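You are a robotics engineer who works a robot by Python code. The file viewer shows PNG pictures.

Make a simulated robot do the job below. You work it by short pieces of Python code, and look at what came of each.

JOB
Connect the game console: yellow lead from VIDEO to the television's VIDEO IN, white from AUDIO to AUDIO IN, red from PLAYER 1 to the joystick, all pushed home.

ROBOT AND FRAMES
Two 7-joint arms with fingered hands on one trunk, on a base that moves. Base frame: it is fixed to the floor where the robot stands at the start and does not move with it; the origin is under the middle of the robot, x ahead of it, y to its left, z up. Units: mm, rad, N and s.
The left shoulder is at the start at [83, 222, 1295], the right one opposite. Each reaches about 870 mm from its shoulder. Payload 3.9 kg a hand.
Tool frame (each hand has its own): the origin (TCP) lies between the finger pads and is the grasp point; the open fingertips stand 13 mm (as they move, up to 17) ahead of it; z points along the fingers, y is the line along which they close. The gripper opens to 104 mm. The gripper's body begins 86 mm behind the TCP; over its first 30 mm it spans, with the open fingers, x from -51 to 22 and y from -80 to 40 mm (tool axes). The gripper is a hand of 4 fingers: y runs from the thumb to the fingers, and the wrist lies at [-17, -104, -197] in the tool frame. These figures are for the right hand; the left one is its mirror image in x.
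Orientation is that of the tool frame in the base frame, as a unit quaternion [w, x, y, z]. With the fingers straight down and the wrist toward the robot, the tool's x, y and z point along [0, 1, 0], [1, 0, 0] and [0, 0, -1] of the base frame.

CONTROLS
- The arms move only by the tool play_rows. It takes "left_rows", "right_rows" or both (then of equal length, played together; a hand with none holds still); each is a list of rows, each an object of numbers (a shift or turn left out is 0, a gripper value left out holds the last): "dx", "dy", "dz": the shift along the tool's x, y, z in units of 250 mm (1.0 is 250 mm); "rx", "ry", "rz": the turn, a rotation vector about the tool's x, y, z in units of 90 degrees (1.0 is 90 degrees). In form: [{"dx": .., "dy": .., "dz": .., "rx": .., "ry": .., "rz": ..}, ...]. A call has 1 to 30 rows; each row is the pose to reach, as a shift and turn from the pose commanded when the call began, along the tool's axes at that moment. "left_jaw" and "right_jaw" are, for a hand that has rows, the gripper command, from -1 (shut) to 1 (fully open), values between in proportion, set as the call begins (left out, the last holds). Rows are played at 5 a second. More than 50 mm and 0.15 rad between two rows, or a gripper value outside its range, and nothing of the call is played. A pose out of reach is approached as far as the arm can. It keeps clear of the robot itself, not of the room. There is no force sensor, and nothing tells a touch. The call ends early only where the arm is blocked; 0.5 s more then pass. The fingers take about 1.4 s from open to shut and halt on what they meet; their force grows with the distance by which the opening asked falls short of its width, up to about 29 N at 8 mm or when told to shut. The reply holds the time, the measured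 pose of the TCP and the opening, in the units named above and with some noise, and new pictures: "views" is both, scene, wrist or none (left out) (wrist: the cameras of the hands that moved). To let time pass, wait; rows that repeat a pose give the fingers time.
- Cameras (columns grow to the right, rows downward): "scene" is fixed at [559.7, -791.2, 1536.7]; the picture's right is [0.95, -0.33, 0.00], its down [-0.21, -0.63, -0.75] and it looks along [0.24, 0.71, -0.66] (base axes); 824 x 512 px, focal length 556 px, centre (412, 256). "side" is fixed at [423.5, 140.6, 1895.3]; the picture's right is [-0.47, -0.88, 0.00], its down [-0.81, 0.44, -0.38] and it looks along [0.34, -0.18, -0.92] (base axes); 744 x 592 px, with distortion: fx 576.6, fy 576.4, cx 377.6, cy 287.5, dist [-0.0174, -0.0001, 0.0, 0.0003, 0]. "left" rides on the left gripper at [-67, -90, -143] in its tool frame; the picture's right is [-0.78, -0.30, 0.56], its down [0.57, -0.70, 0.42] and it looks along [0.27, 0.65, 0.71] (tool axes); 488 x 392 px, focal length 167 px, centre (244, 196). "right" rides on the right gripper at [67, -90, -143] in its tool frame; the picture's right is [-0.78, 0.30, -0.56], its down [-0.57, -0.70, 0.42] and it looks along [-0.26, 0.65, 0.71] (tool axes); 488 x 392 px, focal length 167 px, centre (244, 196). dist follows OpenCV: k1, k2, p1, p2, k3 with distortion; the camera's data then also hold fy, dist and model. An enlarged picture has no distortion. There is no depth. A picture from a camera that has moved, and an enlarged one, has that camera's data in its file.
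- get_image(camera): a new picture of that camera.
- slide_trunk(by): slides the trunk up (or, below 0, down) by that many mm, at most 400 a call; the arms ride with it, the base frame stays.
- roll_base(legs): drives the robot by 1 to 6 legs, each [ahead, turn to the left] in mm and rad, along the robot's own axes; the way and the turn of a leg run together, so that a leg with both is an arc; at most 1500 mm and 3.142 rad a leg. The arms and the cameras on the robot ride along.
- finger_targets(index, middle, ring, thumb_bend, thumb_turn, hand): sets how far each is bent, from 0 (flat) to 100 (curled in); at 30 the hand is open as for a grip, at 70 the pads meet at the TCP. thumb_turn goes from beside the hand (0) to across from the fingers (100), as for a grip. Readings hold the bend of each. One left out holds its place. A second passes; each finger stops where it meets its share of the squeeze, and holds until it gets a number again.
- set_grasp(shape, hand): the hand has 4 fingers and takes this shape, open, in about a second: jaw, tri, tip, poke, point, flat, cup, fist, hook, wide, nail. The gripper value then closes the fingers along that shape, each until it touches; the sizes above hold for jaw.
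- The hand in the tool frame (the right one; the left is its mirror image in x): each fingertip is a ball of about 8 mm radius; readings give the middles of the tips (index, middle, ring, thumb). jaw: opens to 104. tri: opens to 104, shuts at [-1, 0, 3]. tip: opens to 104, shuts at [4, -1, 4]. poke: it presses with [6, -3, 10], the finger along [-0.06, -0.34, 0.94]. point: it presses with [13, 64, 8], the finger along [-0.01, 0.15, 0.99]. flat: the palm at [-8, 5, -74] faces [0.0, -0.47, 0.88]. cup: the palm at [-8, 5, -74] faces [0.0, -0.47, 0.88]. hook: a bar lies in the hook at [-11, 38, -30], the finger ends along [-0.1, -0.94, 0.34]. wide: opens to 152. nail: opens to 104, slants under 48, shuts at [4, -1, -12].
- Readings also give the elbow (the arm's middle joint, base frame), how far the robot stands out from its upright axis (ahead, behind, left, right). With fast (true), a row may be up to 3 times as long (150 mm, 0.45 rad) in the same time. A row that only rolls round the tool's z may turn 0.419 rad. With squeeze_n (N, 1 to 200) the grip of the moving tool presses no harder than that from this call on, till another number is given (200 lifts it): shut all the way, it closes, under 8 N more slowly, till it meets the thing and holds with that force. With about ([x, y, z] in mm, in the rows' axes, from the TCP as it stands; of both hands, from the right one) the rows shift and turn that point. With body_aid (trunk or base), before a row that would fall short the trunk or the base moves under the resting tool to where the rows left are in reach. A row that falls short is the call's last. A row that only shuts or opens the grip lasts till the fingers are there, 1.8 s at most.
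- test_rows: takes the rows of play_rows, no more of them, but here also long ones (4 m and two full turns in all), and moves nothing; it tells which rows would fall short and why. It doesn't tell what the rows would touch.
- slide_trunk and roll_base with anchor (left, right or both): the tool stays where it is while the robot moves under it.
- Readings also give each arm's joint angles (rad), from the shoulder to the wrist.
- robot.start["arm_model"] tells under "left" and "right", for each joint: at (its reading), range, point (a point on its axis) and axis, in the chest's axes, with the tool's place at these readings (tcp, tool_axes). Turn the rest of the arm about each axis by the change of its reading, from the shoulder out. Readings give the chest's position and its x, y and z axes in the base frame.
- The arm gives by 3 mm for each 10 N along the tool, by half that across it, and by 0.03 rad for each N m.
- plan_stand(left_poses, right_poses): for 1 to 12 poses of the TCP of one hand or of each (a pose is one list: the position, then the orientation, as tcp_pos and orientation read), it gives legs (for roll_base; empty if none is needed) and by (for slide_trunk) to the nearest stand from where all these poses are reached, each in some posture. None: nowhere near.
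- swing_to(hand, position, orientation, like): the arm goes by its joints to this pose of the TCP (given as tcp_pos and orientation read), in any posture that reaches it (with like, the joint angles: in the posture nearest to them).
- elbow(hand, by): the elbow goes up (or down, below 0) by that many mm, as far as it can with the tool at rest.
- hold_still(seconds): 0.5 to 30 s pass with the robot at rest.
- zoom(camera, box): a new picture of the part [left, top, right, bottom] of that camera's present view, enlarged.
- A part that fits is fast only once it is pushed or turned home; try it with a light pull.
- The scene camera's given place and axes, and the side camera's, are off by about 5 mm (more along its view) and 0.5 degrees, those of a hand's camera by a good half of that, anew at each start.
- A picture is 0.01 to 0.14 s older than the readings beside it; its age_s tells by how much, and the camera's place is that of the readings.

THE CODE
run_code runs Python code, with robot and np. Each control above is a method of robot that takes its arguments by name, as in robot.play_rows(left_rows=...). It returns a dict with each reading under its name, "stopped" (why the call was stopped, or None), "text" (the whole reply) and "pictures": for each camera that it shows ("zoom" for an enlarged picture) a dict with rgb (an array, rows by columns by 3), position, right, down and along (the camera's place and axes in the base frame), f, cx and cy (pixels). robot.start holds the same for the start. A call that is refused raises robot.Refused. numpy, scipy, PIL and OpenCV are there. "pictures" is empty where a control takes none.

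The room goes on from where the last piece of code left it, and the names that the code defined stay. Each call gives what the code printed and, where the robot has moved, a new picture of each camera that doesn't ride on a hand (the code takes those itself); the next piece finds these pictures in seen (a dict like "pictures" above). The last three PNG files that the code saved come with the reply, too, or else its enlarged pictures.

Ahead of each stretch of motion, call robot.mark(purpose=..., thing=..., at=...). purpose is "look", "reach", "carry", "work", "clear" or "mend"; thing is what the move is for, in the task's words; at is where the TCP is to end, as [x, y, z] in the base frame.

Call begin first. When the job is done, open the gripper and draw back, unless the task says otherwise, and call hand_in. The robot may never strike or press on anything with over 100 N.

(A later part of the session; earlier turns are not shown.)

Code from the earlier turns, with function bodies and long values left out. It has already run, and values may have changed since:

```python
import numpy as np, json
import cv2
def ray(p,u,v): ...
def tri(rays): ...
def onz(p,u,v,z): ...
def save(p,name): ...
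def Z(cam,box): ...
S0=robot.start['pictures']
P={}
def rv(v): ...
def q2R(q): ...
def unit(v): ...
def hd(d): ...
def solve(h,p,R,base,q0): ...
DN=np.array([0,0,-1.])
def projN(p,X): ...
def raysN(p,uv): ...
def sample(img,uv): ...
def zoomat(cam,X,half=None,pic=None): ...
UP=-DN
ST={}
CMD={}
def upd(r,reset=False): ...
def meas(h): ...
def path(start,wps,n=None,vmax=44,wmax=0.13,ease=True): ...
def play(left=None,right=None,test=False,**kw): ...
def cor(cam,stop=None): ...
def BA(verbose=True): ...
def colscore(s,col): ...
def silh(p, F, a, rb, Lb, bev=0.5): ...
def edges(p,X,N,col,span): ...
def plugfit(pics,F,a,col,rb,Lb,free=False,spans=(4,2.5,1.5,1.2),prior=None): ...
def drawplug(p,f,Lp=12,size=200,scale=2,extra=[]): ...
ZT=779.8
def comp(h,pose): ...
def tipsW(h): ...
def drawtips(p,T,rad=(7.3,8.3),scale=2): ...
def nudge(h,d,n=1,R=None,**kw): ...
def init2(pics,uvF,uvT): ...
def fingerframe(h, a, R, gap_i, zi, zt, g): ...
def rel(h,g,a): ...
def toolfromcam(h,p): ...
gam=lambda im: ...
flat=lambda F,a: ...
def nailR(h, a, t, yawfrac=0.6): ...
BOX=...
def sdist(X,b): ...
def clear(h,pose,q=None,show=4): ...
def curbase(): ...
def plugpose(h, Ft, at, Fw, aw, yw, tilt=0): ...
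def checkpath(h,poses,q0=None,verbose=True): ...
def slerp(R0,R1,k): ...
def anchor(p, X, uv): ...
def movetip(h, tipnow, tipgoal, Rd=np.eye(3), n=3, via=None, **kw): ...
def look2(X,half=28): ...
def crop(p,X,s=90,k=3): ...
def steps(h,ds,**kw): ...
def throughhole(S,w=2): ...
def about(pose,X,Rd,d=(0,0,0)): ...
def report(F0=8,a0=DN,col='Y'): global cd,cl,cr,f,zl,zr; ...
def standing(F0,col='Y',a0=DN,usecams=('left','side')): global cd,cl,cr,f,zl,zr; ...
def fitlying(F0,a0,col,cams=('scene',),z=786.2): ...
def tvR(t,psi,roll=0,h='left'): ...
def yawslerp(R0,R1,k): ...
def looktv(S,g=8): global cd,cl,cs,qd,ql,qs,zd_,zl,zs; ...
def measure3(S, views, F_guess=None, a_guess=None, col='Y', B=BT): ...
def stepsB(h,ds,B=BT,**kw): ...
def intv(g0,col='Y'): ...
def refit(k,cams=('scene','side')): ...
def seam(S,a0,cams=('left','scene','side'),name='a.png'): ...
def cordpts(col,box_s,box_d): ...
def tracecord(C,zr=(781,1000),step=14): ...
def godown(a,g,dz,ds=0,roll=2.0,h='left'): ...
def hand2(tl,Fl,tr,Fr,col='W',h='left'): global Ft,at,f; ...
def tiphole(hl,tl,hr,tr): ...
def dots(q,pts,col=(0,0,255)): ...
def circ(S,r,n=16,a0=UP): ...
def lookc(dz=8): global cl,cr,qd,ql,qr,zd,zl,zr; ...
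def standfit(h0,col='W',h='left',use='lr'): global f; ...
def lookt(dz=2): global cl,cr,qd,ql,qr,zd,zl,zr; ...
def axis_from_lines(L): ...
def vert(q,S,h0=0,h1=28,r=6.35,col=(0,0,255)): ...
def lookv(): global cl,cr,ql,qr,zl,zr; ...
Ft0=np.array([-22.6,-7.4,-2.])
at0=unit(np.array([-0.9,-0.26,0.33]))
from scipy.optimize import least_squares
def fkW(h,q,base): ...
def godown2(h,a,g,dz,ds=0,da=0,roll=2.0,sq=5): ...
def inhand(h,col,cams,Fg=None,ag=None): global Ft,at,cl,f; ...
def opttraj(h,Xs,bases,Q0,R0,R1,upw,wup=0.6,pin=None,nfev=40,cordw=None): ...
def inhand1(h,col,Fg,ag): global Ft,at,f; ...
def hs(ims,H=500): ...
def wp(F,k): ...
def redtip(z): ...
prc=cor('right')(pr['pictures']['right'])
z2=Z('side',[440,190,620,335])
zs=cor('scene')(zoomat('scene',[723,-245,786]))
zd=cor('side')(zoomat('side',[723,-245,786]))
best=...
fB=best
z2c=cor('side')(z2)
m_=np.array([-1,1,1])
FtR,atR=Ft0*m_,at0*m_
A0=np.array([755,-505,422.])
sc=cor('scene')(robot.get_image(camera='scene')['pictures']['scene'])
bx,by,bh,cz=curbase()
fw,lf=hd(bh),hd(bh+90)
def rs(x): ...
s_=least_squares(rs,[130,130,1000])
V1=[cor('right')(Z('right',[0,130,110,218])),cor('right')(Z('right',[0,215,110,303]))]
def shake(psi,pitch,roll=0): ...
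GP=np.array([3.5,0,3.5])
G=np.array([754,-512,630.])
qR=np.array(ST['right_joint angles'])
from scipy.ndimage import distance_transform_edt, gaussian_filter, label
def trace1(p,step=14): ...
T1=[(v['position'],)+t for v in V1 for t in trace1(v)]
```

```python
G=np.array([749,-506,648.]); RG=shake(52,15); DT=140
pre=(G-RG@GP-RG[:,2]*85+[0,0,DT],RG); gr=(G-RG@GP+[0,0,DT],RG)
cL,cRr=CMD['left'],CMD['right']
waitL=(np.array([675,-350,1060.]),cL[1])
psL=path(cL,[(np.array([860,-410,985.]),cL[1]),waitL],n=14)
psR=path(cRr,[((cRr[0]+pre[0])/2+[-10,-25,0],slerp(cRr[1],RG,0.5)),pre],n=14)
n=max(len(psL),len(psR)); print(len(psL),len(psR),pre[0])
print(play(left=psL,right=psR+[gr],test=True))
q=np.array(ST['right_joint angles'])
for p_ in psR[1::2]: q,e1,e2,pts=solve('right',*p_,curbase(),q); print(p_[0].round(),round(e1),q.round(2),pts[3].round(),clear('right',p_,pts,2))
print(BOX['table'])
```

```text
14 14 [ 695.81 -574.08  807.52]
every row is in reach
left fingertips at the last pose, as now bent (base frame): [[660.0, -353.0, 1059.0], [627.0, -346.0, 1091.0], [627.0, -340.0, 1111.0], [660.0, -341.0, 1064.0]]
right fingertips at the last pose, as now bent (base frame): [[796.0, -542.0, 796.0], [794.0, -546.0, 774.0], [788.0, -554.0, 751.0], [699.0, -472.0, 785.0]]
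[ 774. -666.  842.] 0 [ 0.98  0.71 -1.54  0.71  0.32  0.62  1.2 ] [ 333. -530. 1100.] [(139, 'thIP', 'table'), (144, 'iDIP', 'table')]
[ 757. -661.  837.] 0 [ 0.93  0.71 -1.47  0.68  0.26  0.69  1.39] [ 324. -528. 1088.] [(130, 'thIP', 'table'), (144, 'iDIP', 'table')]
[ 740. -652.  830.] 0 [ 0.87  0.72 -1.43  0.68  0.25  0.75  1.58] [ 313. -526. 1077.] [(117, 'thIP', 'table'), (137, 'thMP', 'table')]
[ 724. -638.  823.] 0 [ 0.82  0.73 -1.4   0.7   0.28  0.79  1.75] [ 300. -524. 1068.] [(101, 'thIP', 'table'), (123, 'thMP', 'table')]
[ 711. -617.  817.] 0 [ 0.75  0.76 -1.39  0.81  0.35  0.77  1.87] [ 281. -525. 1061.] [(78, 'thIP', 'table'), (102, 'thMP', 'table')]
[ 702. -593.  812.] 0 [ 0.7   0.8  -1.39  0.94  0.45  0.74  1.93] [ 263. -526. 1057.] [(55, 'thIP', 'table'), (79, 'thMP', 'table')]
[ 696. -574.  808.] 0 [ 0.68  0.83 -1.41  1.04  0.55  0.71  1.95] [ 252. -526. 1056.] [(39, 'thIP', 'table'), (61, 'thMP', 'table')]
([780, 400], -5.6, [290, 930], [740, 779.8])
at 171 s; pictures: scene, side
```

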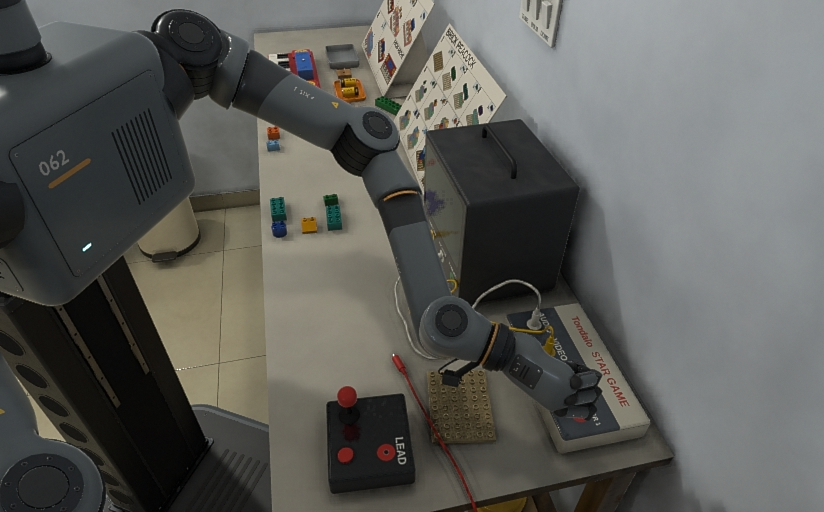

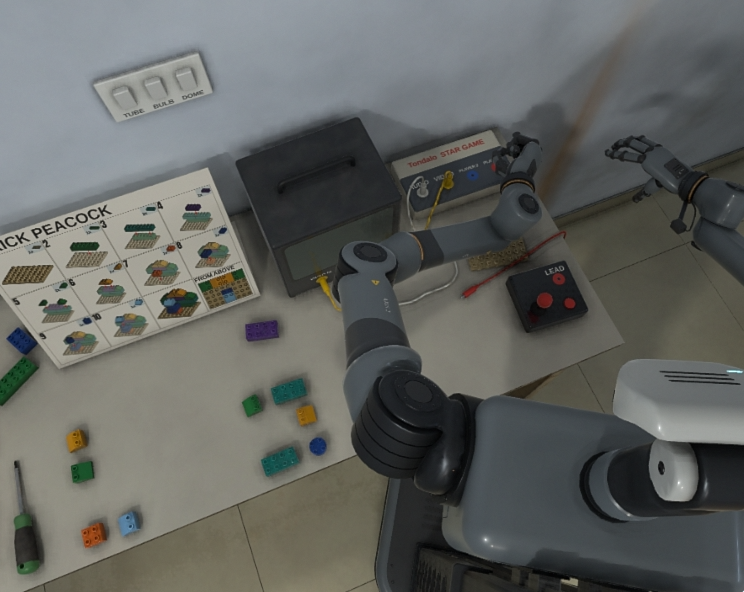

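```python
robot.mark(purpose='mend',thing='red lead hanging over the table edge: reach for its cord',at=G.tolist())
r=play(left=psL,right=psR,left_jaw=-0.3,right_jaw=0.0)
print(ST['left_elbow'],ST['right_elbow'],tipsW('right').round(),tipsW('left').round())
pr=robot.get_image(camera='right')['pictures']['right']; save(cv2.resize(gam(pr['rgb']),None,fx=2,fy=2,interpolation=cv2.INTER_CUBIC),'a.png'); prc=cor('right')(pr)
print(projN(prc,np.array([G,G-[0,0,190]]))*2, prc['position'])
```

```text
left t 174.2 rows 14 pos [ 672.4 -346.3 1060.6] err [-2.6  3.7  0.6] rot err [-0.01 -0.1   0.02] w 36.1 q [0.946, 0.534, -1.419, 2.248, -0.365, -1.887, 0.374]
right t 174.2 rows 14 pos [ 695.8 -574.5  806.6] err [-0.01 -0.42 -0.92] rot err [-0.14 -0.24  0.14] w 52.0 q [0.82, 0.857, -1.674, 1.089, 0.853, 0.766, 1.81]
[742.5, -16.7, 1069.1] [268.8, -538.3, 1083.5] [[ 726. -590.  815.]
 [ 724. -594.  795.]
 [ 717. -603.  776.]
 [ 670. -551.  806.]] [[ 660. -372. 1060.]
 [ 635. -342. 1088.]
 [ 634. -335. 1108.]
 [ 657. -321. 1061.]]
[[523.64 579.98]
 [616.09 649.43]] [ 552.03 -615.62  911.55]
at 174 s; pictures: scene, side, a.png
```

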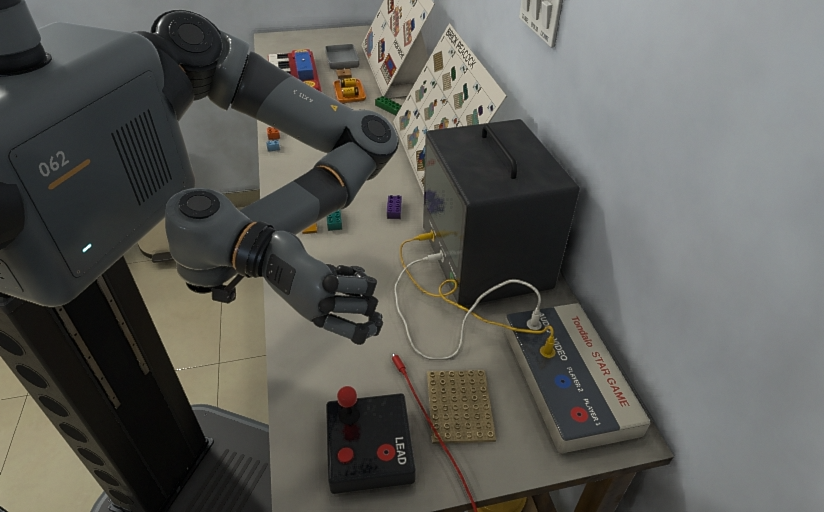

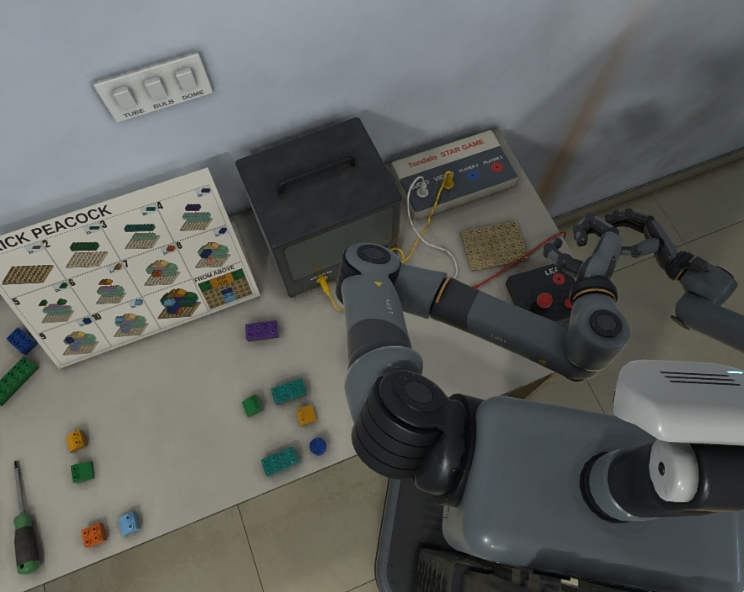

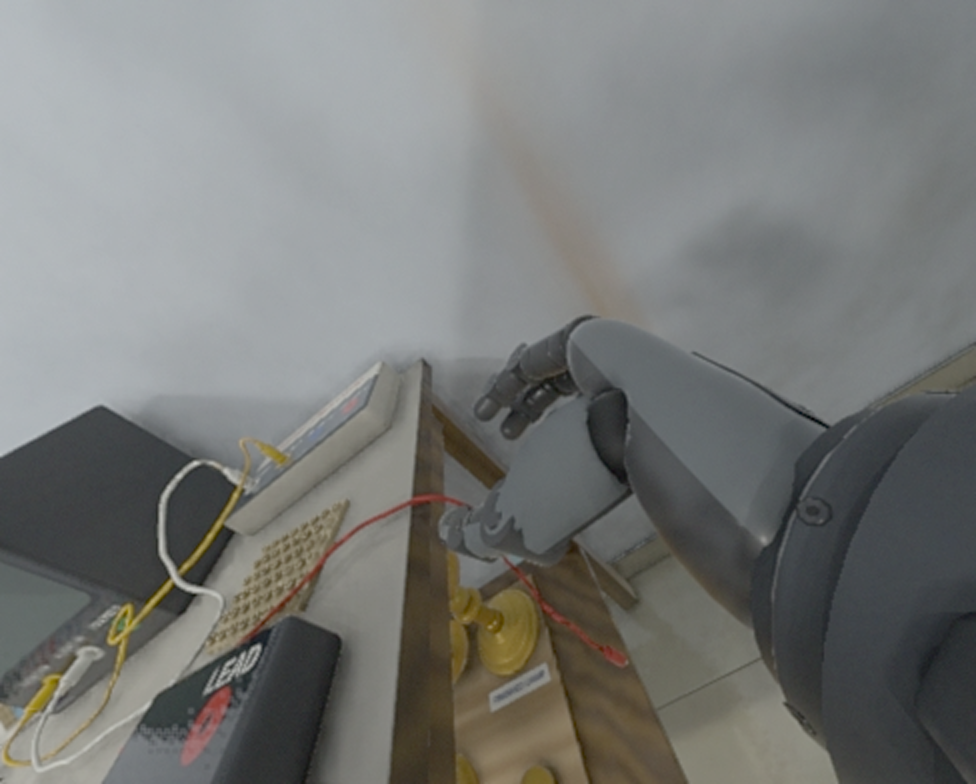

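```python
pm,Rm=meas('left'); cl_=clear('left',(pm-[0,0,DT],Rm),None,4); print(cl_)
V2=[cor('right')(Z('right',[232,262,332,342]))]; save(gam(V2[0]['rgb']),'b.png')
if cl_[0][0]>15:
    r=robot.slide_trunk(by=-DT); upd(r,True); print(r['stopped'],ST['chest position'],meas('left')[0],meas('right')[0],ST['right_elbow'])
    pr=robot.get_image(camera='right')['pictures']['right']; prc=cor('right')(pr); im=cv2.resize(gam(pr['rgb']),None,fx=2,fy=2,interpolation=cv2.INTER_CUBIC)
    for e in projN(prc,np.array([G,G-[0,0,190]]))*2: cv2.circle(im,(int(e[0]),int(e[1])),3,(0,255,255),1)
    save(im,'a.png')
```

```text
[(35, 'thIP', 'ball'), (39, 'thMP', 'ball'), (46, 'iDIP', 'ball'), (48, 'thbase', 'ball')]
None [299.7, -57.1, 1071.1] [ 671.5 -346.7  920.2] [ 695.6 -575.3  668.7] [271.7, -538.6, 942.3]
at 176 s; pictures: scene, side, b.png, a.png
```

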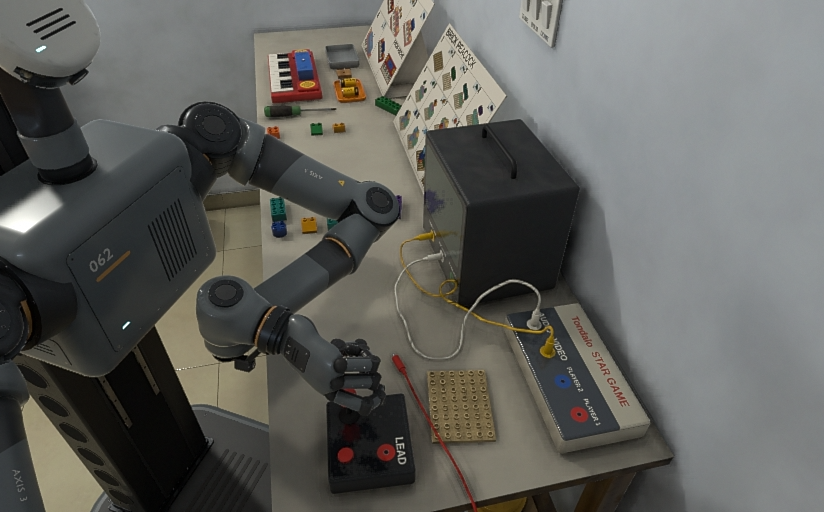

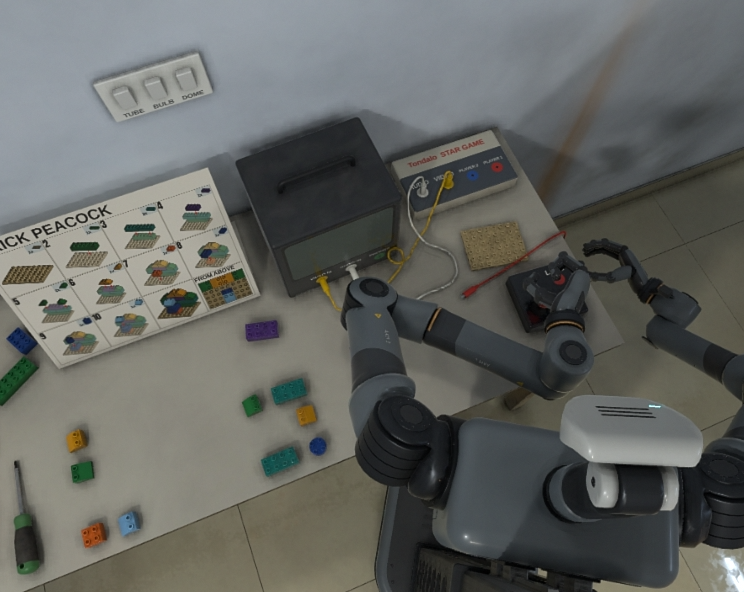

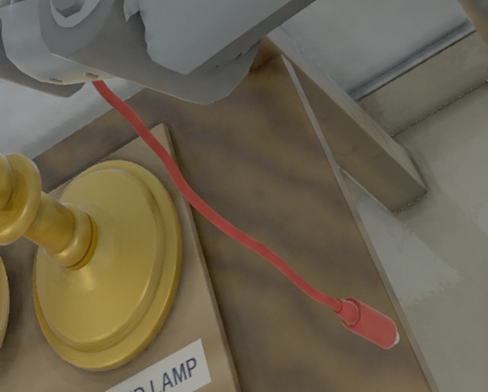

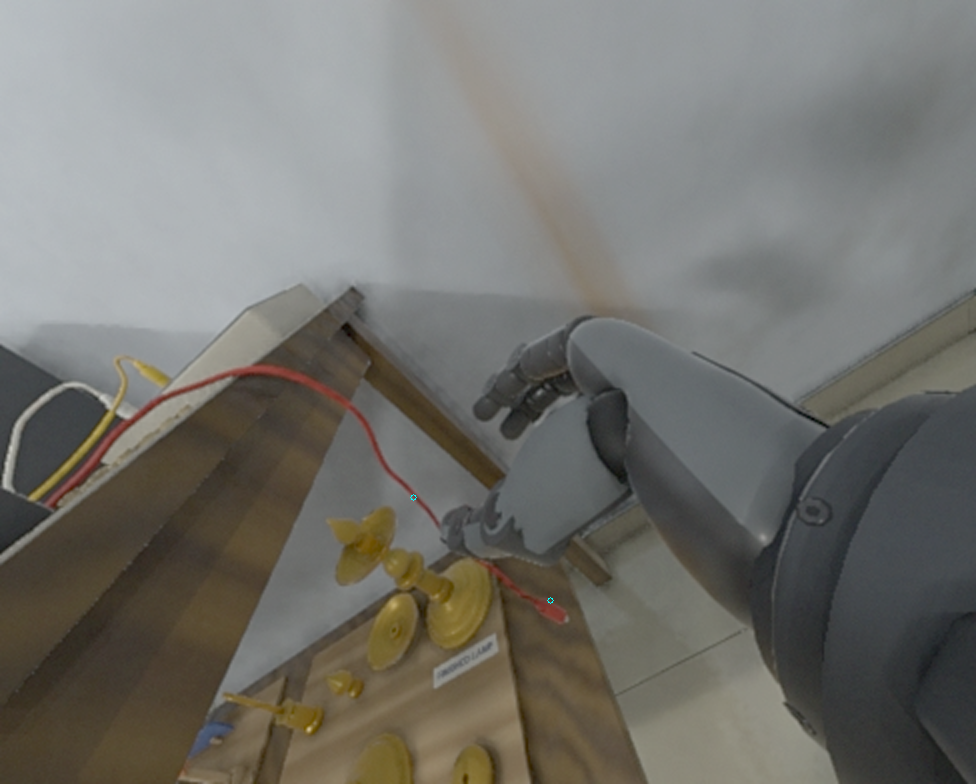

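```python
V3=[cor('right')(Z('right',[165,205,247,271]))]; V3b=cor('right')(zoomat('right',G-[0,0,180],half=41))
save(hs([gam(V3[0]['rgb']),gam(V3b['rgb'])]),'a.png')
TT=[T1]+[[(v['position'],)+t for v in V for t in trace1(v,10)] for V in(V2,V3)]
from scipy.interpolate import CubicSpline
zk=np.arange(560,741,15.)
def fitcord(TT,dia=3.9,ww=1.0):
    def res(x):
        cs_=CubicSpline(zk,x[:2*len(zk)].reshape(-1,2)); zz=np.arange(560,735.1,0.5); C=np.c_[cs_(zz),zz]; out=[]
        for T in TT:
            for o,d,w,uv in T:
                v=C-o; t=v@d; dist=v-np.outer(t,d); k=np.linalg.norm(dist,axis=1).argmin()
                if k in(0,len(zz)-1): out+=[0,0]; continue
                tg=unit(C[k+1]-C[k-1]); n=unit(np.cross(d,tg)); out+=[dist[k]@n/0.5,ww*(t[k]-x[-1]/w)/5]
        return np.r_[out,np.diff(x[:-1].reshape(-1,2),2,axis=0).ravel()/2.5,(x[-1]-dia)/0.05]
    s=least_squares(res,np.r_[np.tile([750,-506.],len(zk)),dia],loss='soft_l1',diff_step=1e-5,max_nfev=30); return CubicSpline(zk,s.x[:-1].reshape(-1,2)),s
cs_,s_=fitcord(TT); print(s_.x[-1],s_.cost,[len(t) for t in TT])
for z_ in(600,615,630,640,650,660,680,700): print(z_,cs_(z_).round(1))
print([(o+d*3.9/w).round() for o,d,w,uv in sorted(TT[2],key=lambda t:-t[1][2])][-10:])
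```

```text
3.8609391653340026 23.030055493430062 [34, 3, 27]
600 [ 759.5 -492.1]
615 [ 756.9 -497.6]
630 [ 753.9 -502.1]
640 [ 752.3 -504.4]
650 [ 751.6 -506.3]
660 [ 751.4 -507.5]
680 [ 753.5 -509.4]
700 [ 755.7 -518.3]
[array([ 758., -504.,  649.]), array([ 758., -503.,  645.]), array([ 756., -503.,  640.]), array([ 754., -503.,  638.]), array([ 754., -503.,  634.]), array([ 755., -502.,  630.]), array([ 756., -500.,  625.]), array([ 759., -498.,  619.]), array([ 759., -497.,  615.]), array([ 760., -495.,  611.])]
at 176 s; pictures: a.png
```

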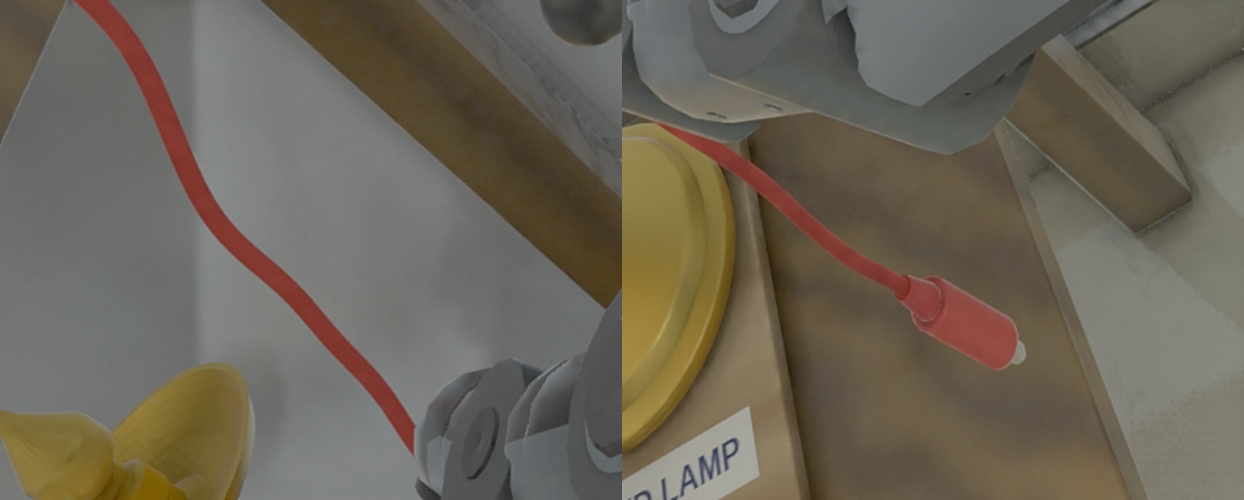

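```python
tipA,e=tri([ray(V2[0],398,342),ray(V3b,(1024-622)*488/622,354*392/500)]); print('hanging pin tip',tipA,e)
G=np.r_[cs_(657),657]+[0.7,0.3,0]; RG=shake(52,9); gr=(G-RG@GP,RG)
psR=path(CMD['right'],[gr],n=5); t=play(right=psR,test=True); print(t)
if t.startswith('every row'):
    r=play(right=psR,right_jaw=-0.35); print(ST['right_elbow'])
    pm,Rm=meas('right'); print('tips in tool',(tipsW('right')-pm)@Rm)
    z=zoomat('right',G,half=41); zc=cor('right')(z); pt,Rt=toolfromcam('right',z); im=gam(z['rgb']).copy()
    for k in(-20,-10,0,3.5,10,20): e=projN(zc,pt+Rt@np.array([k,0,3.5]))[0]; cv2.circle(im,(int(e[0]),int(e[1])),2,(0,255,255),-1)
    save(cv2.resize(im,None,fx=2,fy=2),'a.png')
    T4=[(zc['position'],)+t for t in trace1(zc,10)]
    for o,d,w,uv in sorted(T4,key=lambda t:-t[1][2]): X=o+d*3.86/w; print(X.round(1),(Rt.T@(X-pt)).round(1))
```

```text
hanging pin tip [ 751.14 -499.16  411.53] [0.67, 0.67]
every row is in reach
right fingertips at the last pose, as now bent (base frame): [[779.0, -527.0, 661.0], [777.0, -529.0, 641.0], [773.0, -535.0, 620.0], [723.0, -486.0, 652.0]]
right t 177.9 rows 5 pos [ 751.8 -511.4  652.5] err [ 2.15 -1.32 -1.59] rot err [ 0.11  0.25 -0.05] w 32.7 q [0.791, 0.648, -1.614, 0.988, 0.915, 0.745, 1.766]
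[307.7, -505.1, 909.9]
tips in tool [[  8.8  24.7   3.9]
 [-11.1  24.    4. ]
 [-31.5  25.5  -0.1]
 [  0.  -24.7   3.2]]
Traceback (most recent call last):
  File "code159", line 7, in <module>
    z=zoomat('right',G,half=41); zc=cor('right')(z); pt,Rt=toolfromcam('right',z); im=gam(z['rgb']).copy()
                                                           ~~~~~~~~~~~^^^^^^^^^^^
  File "code32", line 7, in toolfromcam
    C=np.c_[p['right'],p['down'],p['along']]; U,_,Vt=np.linalg.svd(C@CAMR[h].T); R=U@Vt
                                                                     ~~~~^^^
IndexError: only integers, slices (`:`), ellipsis (`...`), numpy.newaxis (`None`) and integer or boolean arrays are valid indices
at 178 s; pictures: scene, side, 895_zoom.png
```

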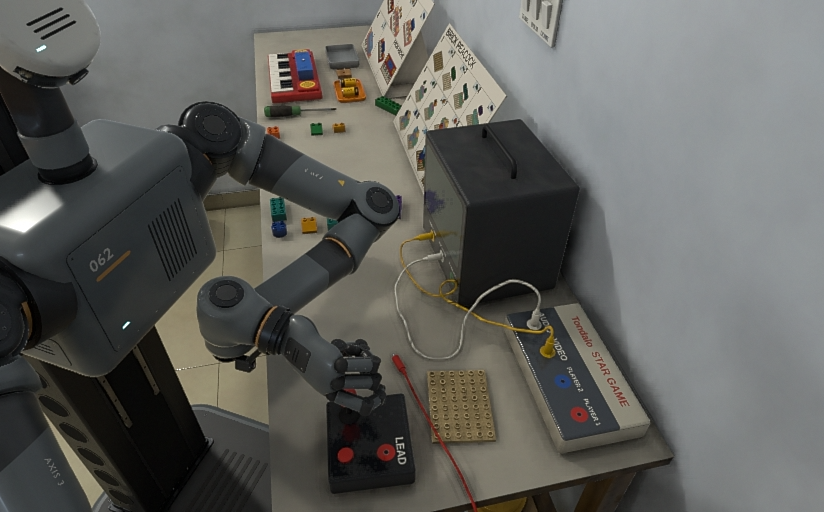

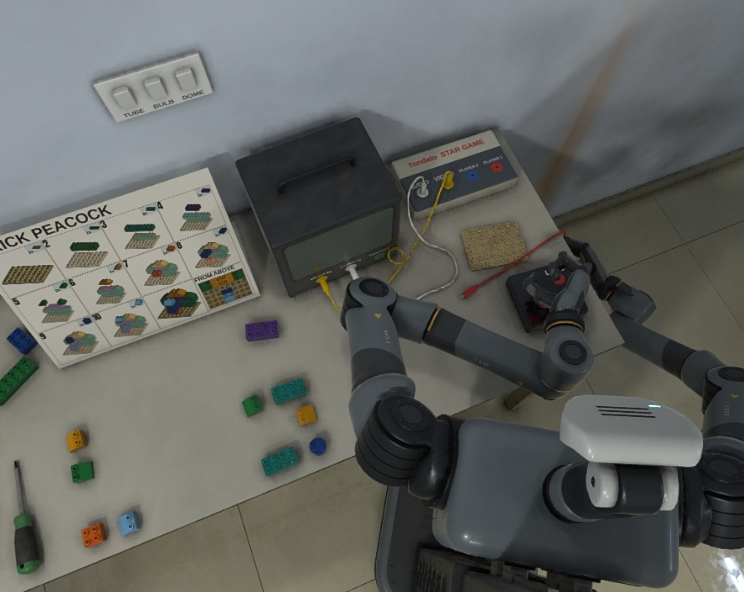

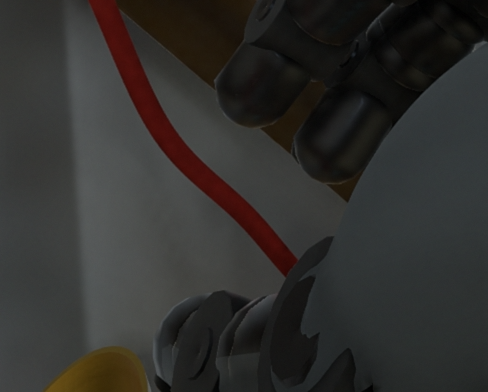

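```python
CAMR={h:q2R(robot.start[h+'_orientation']).T@np.c_[S0[h]['right'],S0[h]['down'],S0[h]['along']] for h in('left','right')}; print(CAMR['right'].T)
z=zoomat('right',G,half=41); zc=cor('right')(z); pt,Rt=toolfromcam('right',z); im=gam(z['rgb']).copy()
for k in(-20,-10,0,3.5,10,20): e=projN(zc,pt+Rt@np.array([k,0,3.5]))[0]; cv2.circle(im,(int(e[0]),int(e[1])),2,(0,255,255),-1)
for tp in tipsW('right'): e=projN(zc,tp)[0]; cv2.circle(im,(int(e[0]),int(e[1])),2,(0,255,0),-1)
save(cv2.resize(im,None,fx=2,fy=2),'a.png')
zb=dict(zc); zb['rgb']=np.clip(zc['rgb'].astype(float)*1.8,0,255).astype(np.uint8)
T4=[(zc['position'],)+t for t in trace1(zb,10)]
for o,d,w,uv in sorted(T4,key=lambda t:-t[1][2]): X=o+d*3.86/w; print(X.round(1),(Rt.T@(X-pt)).round(1))
cs_,s_=fitcord(TT+[T4])
for z_ in(630,640,650,660,670): X=np.r_[cs_(z_),z_]; print(X.round(1),(Rt.T@(X-pt)).round(1))
```

```text
[[-0.78  0.29 -0.56]
 [-0.57 -0.7   0.42]
 [-0.27  0.65  0.71]]
[ 753.6 -517.9  699.4] [ 44.1   6.9 -11.9]
[ 752.4 -517.   697.2] [ 41.9   5.4 -11.6]
[ 752.1 -515.2  693.5] [38.5  4.1 -9.8]
[ 753.4 -513.2  689.7] [35.1  3.9 -6.8]
[ 754.2 -510.8  684.7] [30.5  3.  -3.8]
[ 753.8 -509.1  679.8] [25.8  1.7 -1.9]
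[ 754.5 -508.   676.2] [22.5  1.6 -0. ]
[ 755.2 -506.8  670.3] [16.9  1.4  2.2]
[ 755.6 -506.3  666. ] [12.8  1.5  3.5]
[ 755.1 -506.3  662.3] [9.  1.1 3.8]
[ 754.3 -506.4  658.6] [5.3 0.5 3.9]
[ 753.4 -506.4  655.7] [ 2.3 -0.2  3.9]
[ 753.4 -505.9  652. ] [-1.2 -0.5  4.8]
[ 752.9 -505.2  647.8] [-5.4 -1.3  5.7]
[ 751.5 -505.1  645.2] [-8.1 -2.4  5.4]
[ 754.2 -501.9  630. ] [-22.4  -2.2  11.9]
[ 753.1 -503.9  640. ] [-12.9  -1.8   8. ]
[ 752.7 -505.7  650. ] [-3.3 -1.1  4.8]
[ 752.6 -506.9  660. ] [ 6.4 -0.5  2.3]
[ 753.  -507.6  670. ] [16.3  0.2  0.3]
at 178 s; pictures: a.png
```

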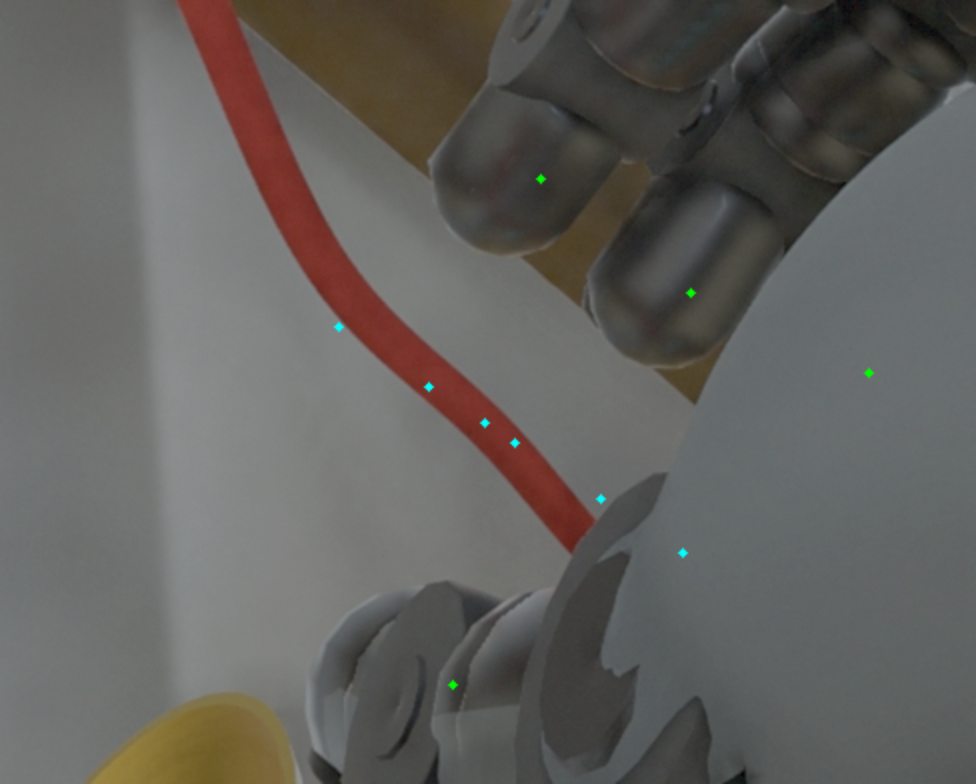

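```python
r=play(right=[CMD['right']],right_jaw=-1,squeeze_n=15)
pm,Rm=meas('right'); print('tips in tool',(tipsW('right')-pm)@Rm,ST['right_bend'])
z=zoomat('right',G,half=41); save(cv2.resize(gam(gam(z['rgb'])),None,fx=2,fy=2),'a.png')
```

```text
right t 179.6 rows 1 pos [ 751.6 -511.3  652.4] err [ 1.95 -1.22 -1.69] rot err [-0.    0.29 -0.09] w 0.0 q [0.791, 0.649, -1.614, 0.991, 0.915, 0.744, 1.765]
tips in tool [[  6.6   6.7   5. ]
 [-11.6   3.7   5.8]
 [-28.6   0.2  -0. ]
 [ -1.5  -9.4   4.9]] [67.0, 70.0, 72.0, 70.0, 100.0]
at 181 s; pictures: scene, side, a.png
```

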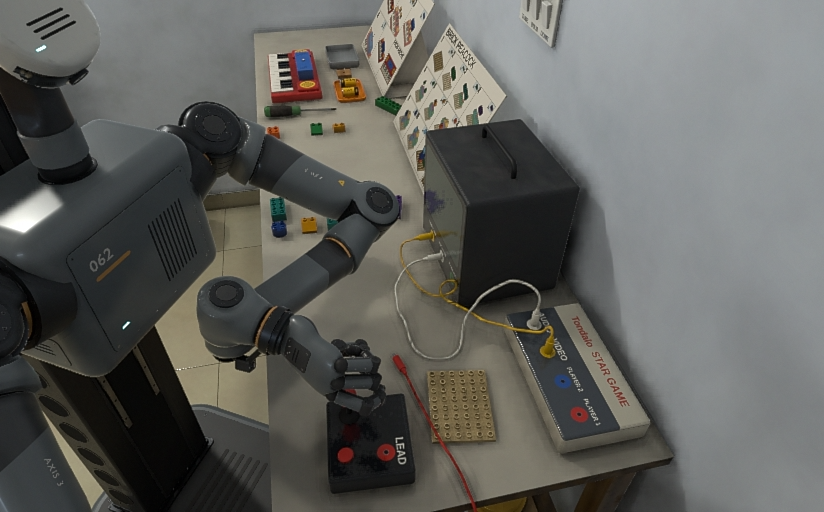

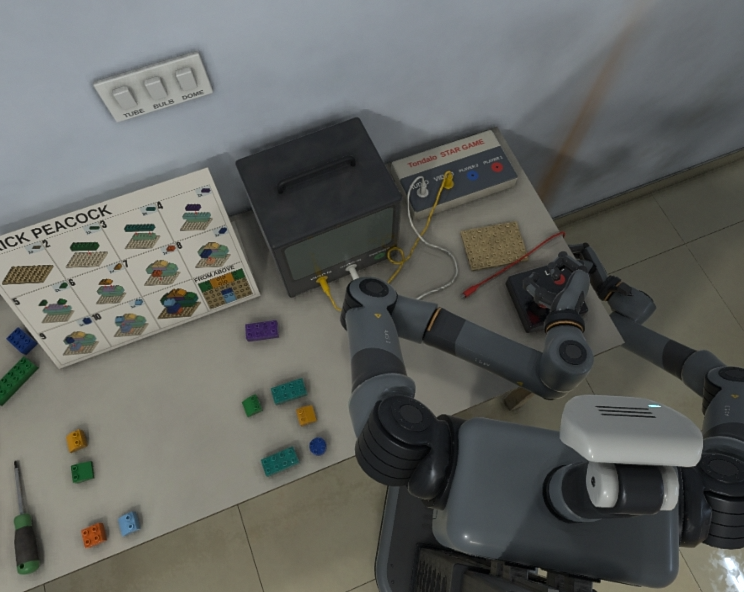

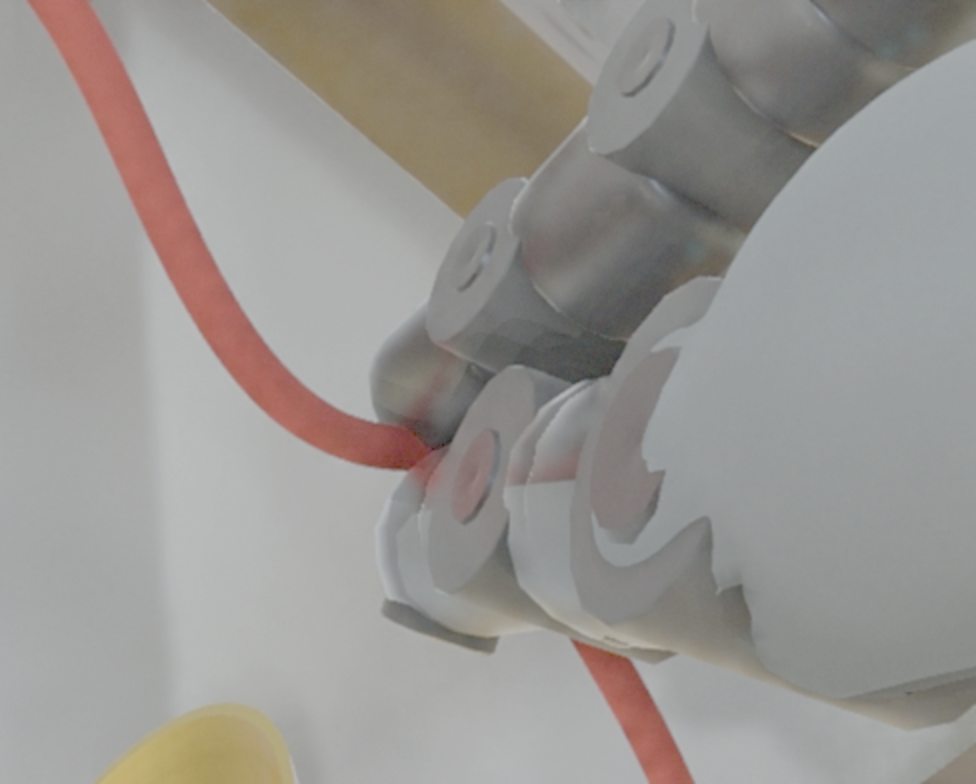

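```python
robot.mark(purpose='mend',thing='lift the hanging red plug by its cord',at=[735,-450,1120])
def plugA(Fg,cams=('right',),ag=DN):
    global fA,picsA
    picsA=[cor(c_)(zoomat(c_,np.array(Fg)-ag*12,half=41 if c_ in('left','right') else None)) for c_ in cams]
    save(hs([gam(p['rgb']) for p in picsA]),'a.png')
z0=zoomat('right',tipA+[0,0,25],half=60)
c=CMD['right']; r=play(right=path(c,[(c[0]+[-3,-28,15],c[1]),(c[0]+[-5,-48,55],c[1])],n=5))
z1=zoomat('right',tipA+[-5,-48,80],half=60); z2=zoomat('right',meas('right')[0],half=60)
save(hs([gam(z0['rgb']),gam(z1['rgb']),gam(z2['rgb'])],400),'a.png')
for z in(z0,z1):
    im=z['rgb'].astype(float); m=(im[...,0]>1.7*im[...,1])&(im[...,0]>45); ys,xs=np.nonzero(m); i=(xs+ys).argmax(); zc=cor('right')(z); o,d=ray(zc,xs[i],ys[i]); pt,Rt=toolfromcam('right',z); print('direction to plug in tool',Rt.T@d)
print(ST['right_elbow'],tipsW('right').round())
```

```text
right t 183.0 rows 5 pos [ 744.8 -558.7  706.4] err [ 0.15 -0.62 -2.69] rot err [-0.    0.29 -0.09] w 0.0 q [0.885, 0.796, -1.653, 1.084, 0.906, 0.749, 1.868]
direction to plug in tool [-0.83  0.17  0.53]
direction to plug in tool [-0.84  0.18  0.51]
[293.3, -536.7, 948.1] [[ 752. -557.  713.]
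 [ 750. -558.  694.]
 [ 742. -562.  678.]
 [ 741. -551.  705.]]
at 185 s; pictures: scene, side, a.png
```

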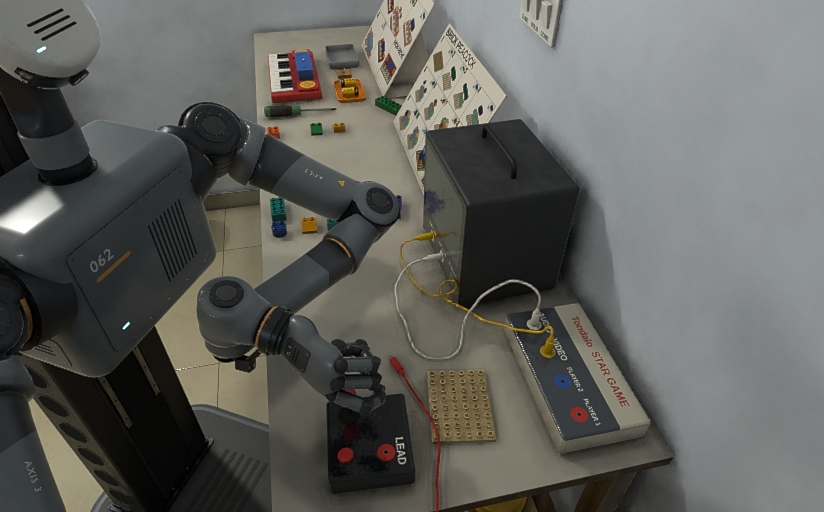

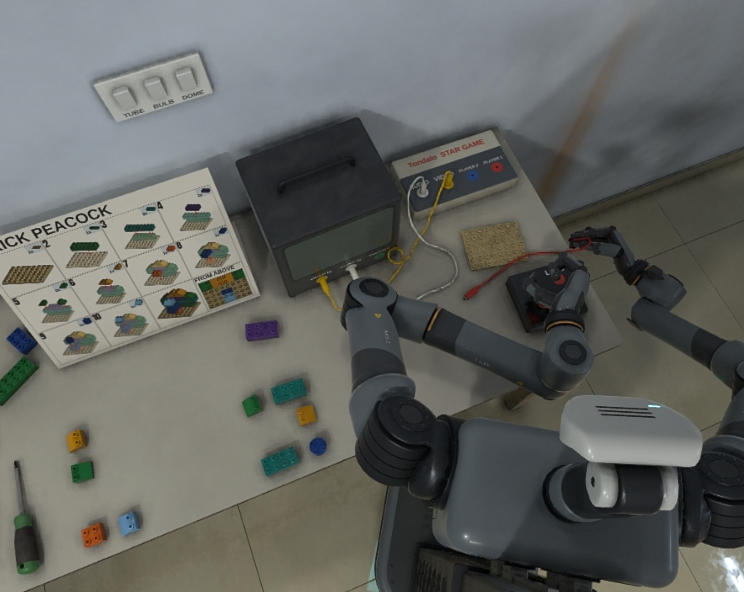

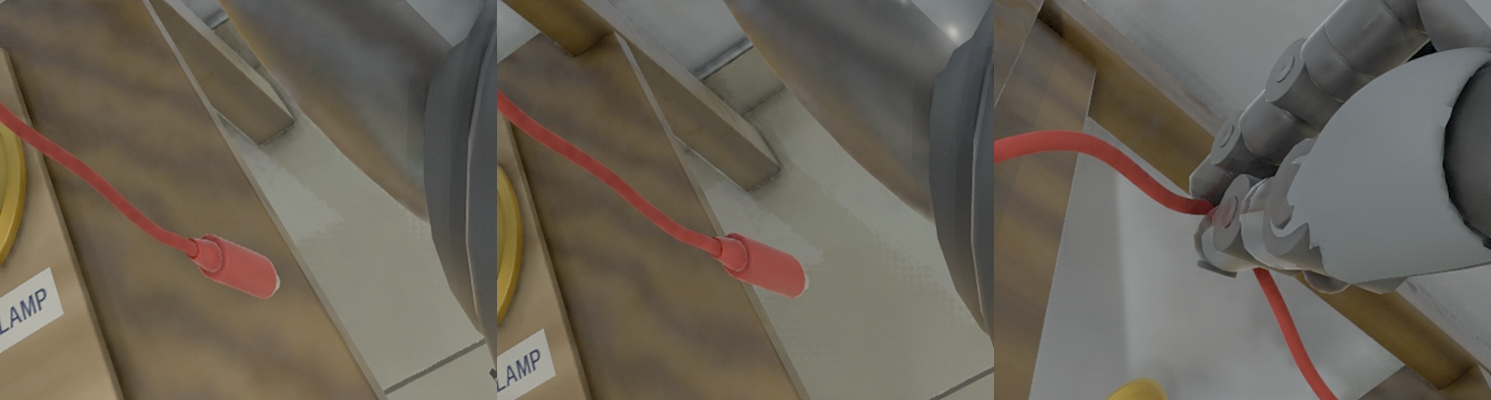

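```python
r=robot.slide_trunk(by=DT); upd(r,True); print(r['stopped'],ST['chest position'],meas('left')[0],meas('right')[0])
cL,cRr=CMD['left'],CMD['right']; RH=shake(52,30,-22); print(RH[:,0])
def rp(X,k): R=slerp(cRr[1],RH,k); return (np.array(X,float)-R@GP,R)
WR=[rp([752,-540,950],0.3),rp([765,-520,1045],0.7),rp([778,-462,1104],1)]
psR=path(cRr,WR,vmax=26)
pL,RL_=plugpose('left',Ft0,at0,[775,-457,868],DN,hd(-85),0); preL=(pL-hd(5)*80+[0,0,12],RL_)
psL=path(cL,[((cL[0]+preL[0])/2+[0,-25,10],slerp(cL[1],RL_,0.5)),preL],n=len(psR))
print(len(psR),play(left=psL+[(pL,RL_)][:0],right=psR,test=True))
q=np.array(ST['left_joint angles'])
for p_ in psL[2::3]+[psL[-1],(pL,RL_)]: q,e1,e2,pts=solve('left',*p_,curbase(),q); print(p_[0].round(),round(e1),q.round(2),clear('left',p_,pts,3))
save(gam(Z('scene',[330,330,560,512])['rgb']),'a.png')
```

```text
None [299.7, -57.0, 1208.7] [ 671.9 -348.  1059.1] [ 744.6 -559.6  846.6]
[-0.01  0.6   0.8 ]
13 every row is in reach
left fingertips at the last pose, as now bent (base frame): [[693.0, -491.0, 905.0], [665.0, -458.0, 927.0], [663.0, -449.0, 946.0], [690.0, -439.0, 899.0]]
right fingertips at the last pose, as now bent (base frame): [[781.0, -460.0, 1108.0], [782.0, -470.0, 1093.0], [775.0, -483.0, 1081.0], [771.0, -461.0, 1099.0]]
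[ 677. -384. 1038.] 0 [ 0.56  0.27 -1.18  2.02 -0.71 -1.61  0.07] [(144, 'fore', 'table'), (146, 'thIP', 'ball'), (153, 'thMP', 'ball')]
[ 686. -423. 1002.] 0 [ 0.44  0.13 -1.1   1.79 -0.87 -1.4   0.09] [(114, 'thIP', 'ball'), (116, 'cam', 'ball'), (118, 'thMP', 'ball')]
[ 695. -449.  957.] 0 [ 0.44  0.1  -1.1   1.59 -0.96 -1.29  0.26] [(79, 'cam', 'ball'), (85, 'thMP', 'ball'), (87, 'thbase', 'ball')]
[ 703. -463.  912.] 0 [ 0.46  0.08 -1.13  1.41 -1.03 -1.23  0.44] [(55, 'cam', 'joy'), (56, 'collar', 'ball'), (63, 'thbase', 'ball')]
[ 705. -465.  902.] 0 [ 0.46  0.08 -1.14  1.37 -1.04 -1.22  0.49] [(45, 'cam', 'joy'), (47, 'collar', 'ball'), (58, 'fore', 'ball')]
[ 785. -458.  890.] 0 [ 0.51  0.2  -1.06  1.33 -1.   -1.08  0.55] [(12, 'fore', 'ball'), (12, 'wrist', 'ball'), (15, 'cam', 'joy')]
at 187 s; pictures: scene, side, a.png
```

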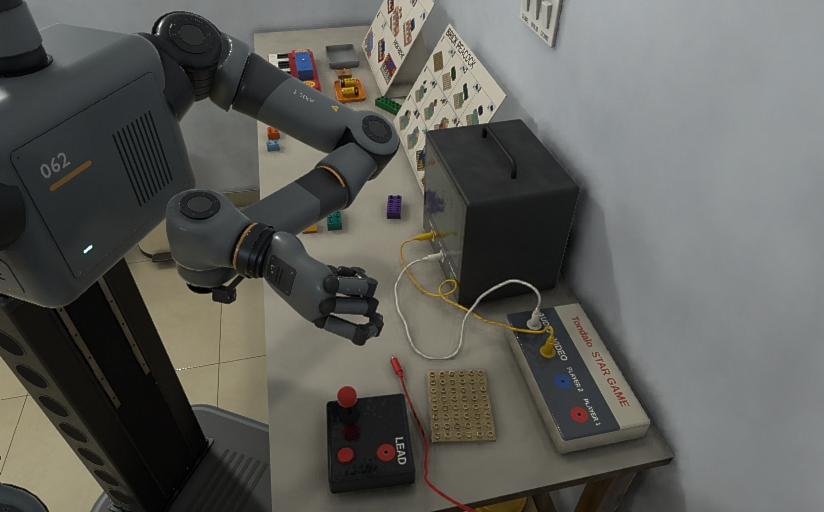

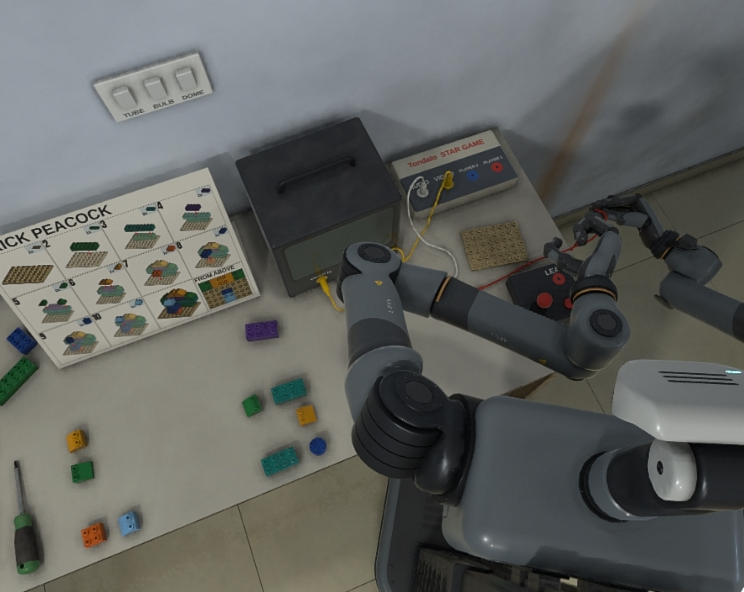

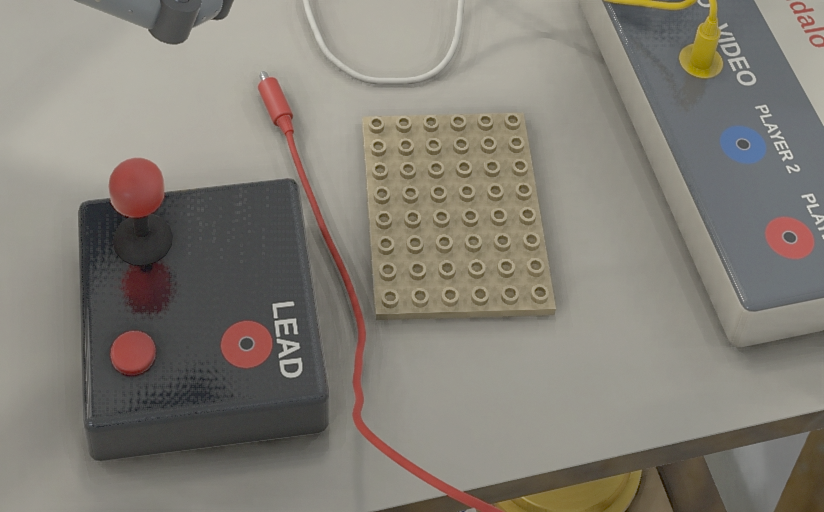

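```python
r=play(left=psL,right=psR)
Ag=np.array([775,-455,880.])
zd=zoomat('side',Ag,half=70); pl=robot.get_image(camera='left')['pictures']['left']; pr=robot.get_image(camera='right')['pictures']['right']
save(hs([gam(zd['rgb']),gam(pl['rgb']),gam(pr['rgb'])]),'a.png'); save(gam(Z('scene',[330,300,560,482])['rgb']),'b.png')
```

```text
left t 190.1 rows 13 pos [ 704.9 -464.9  902.6] err [-0.18 -0.01  0.85] rot err [0.08 0.15 0.33] w 36.1 q [0.934, 0.25, -1.618, 1.456, -0.517, -1.548, 0.799]
right t 190.1 rows 13 pos [ 775.6 -465.5 1103.6] err [-0.57  0.97  0.66] rot err [ 0.22 -0.28 -0.12] w 0.0 q [1.103, 1.218, -1.302, 1.895, 0.763, 0.073, 1.644]
at 190 s; pictures: scene, side, a.png, b.png
```

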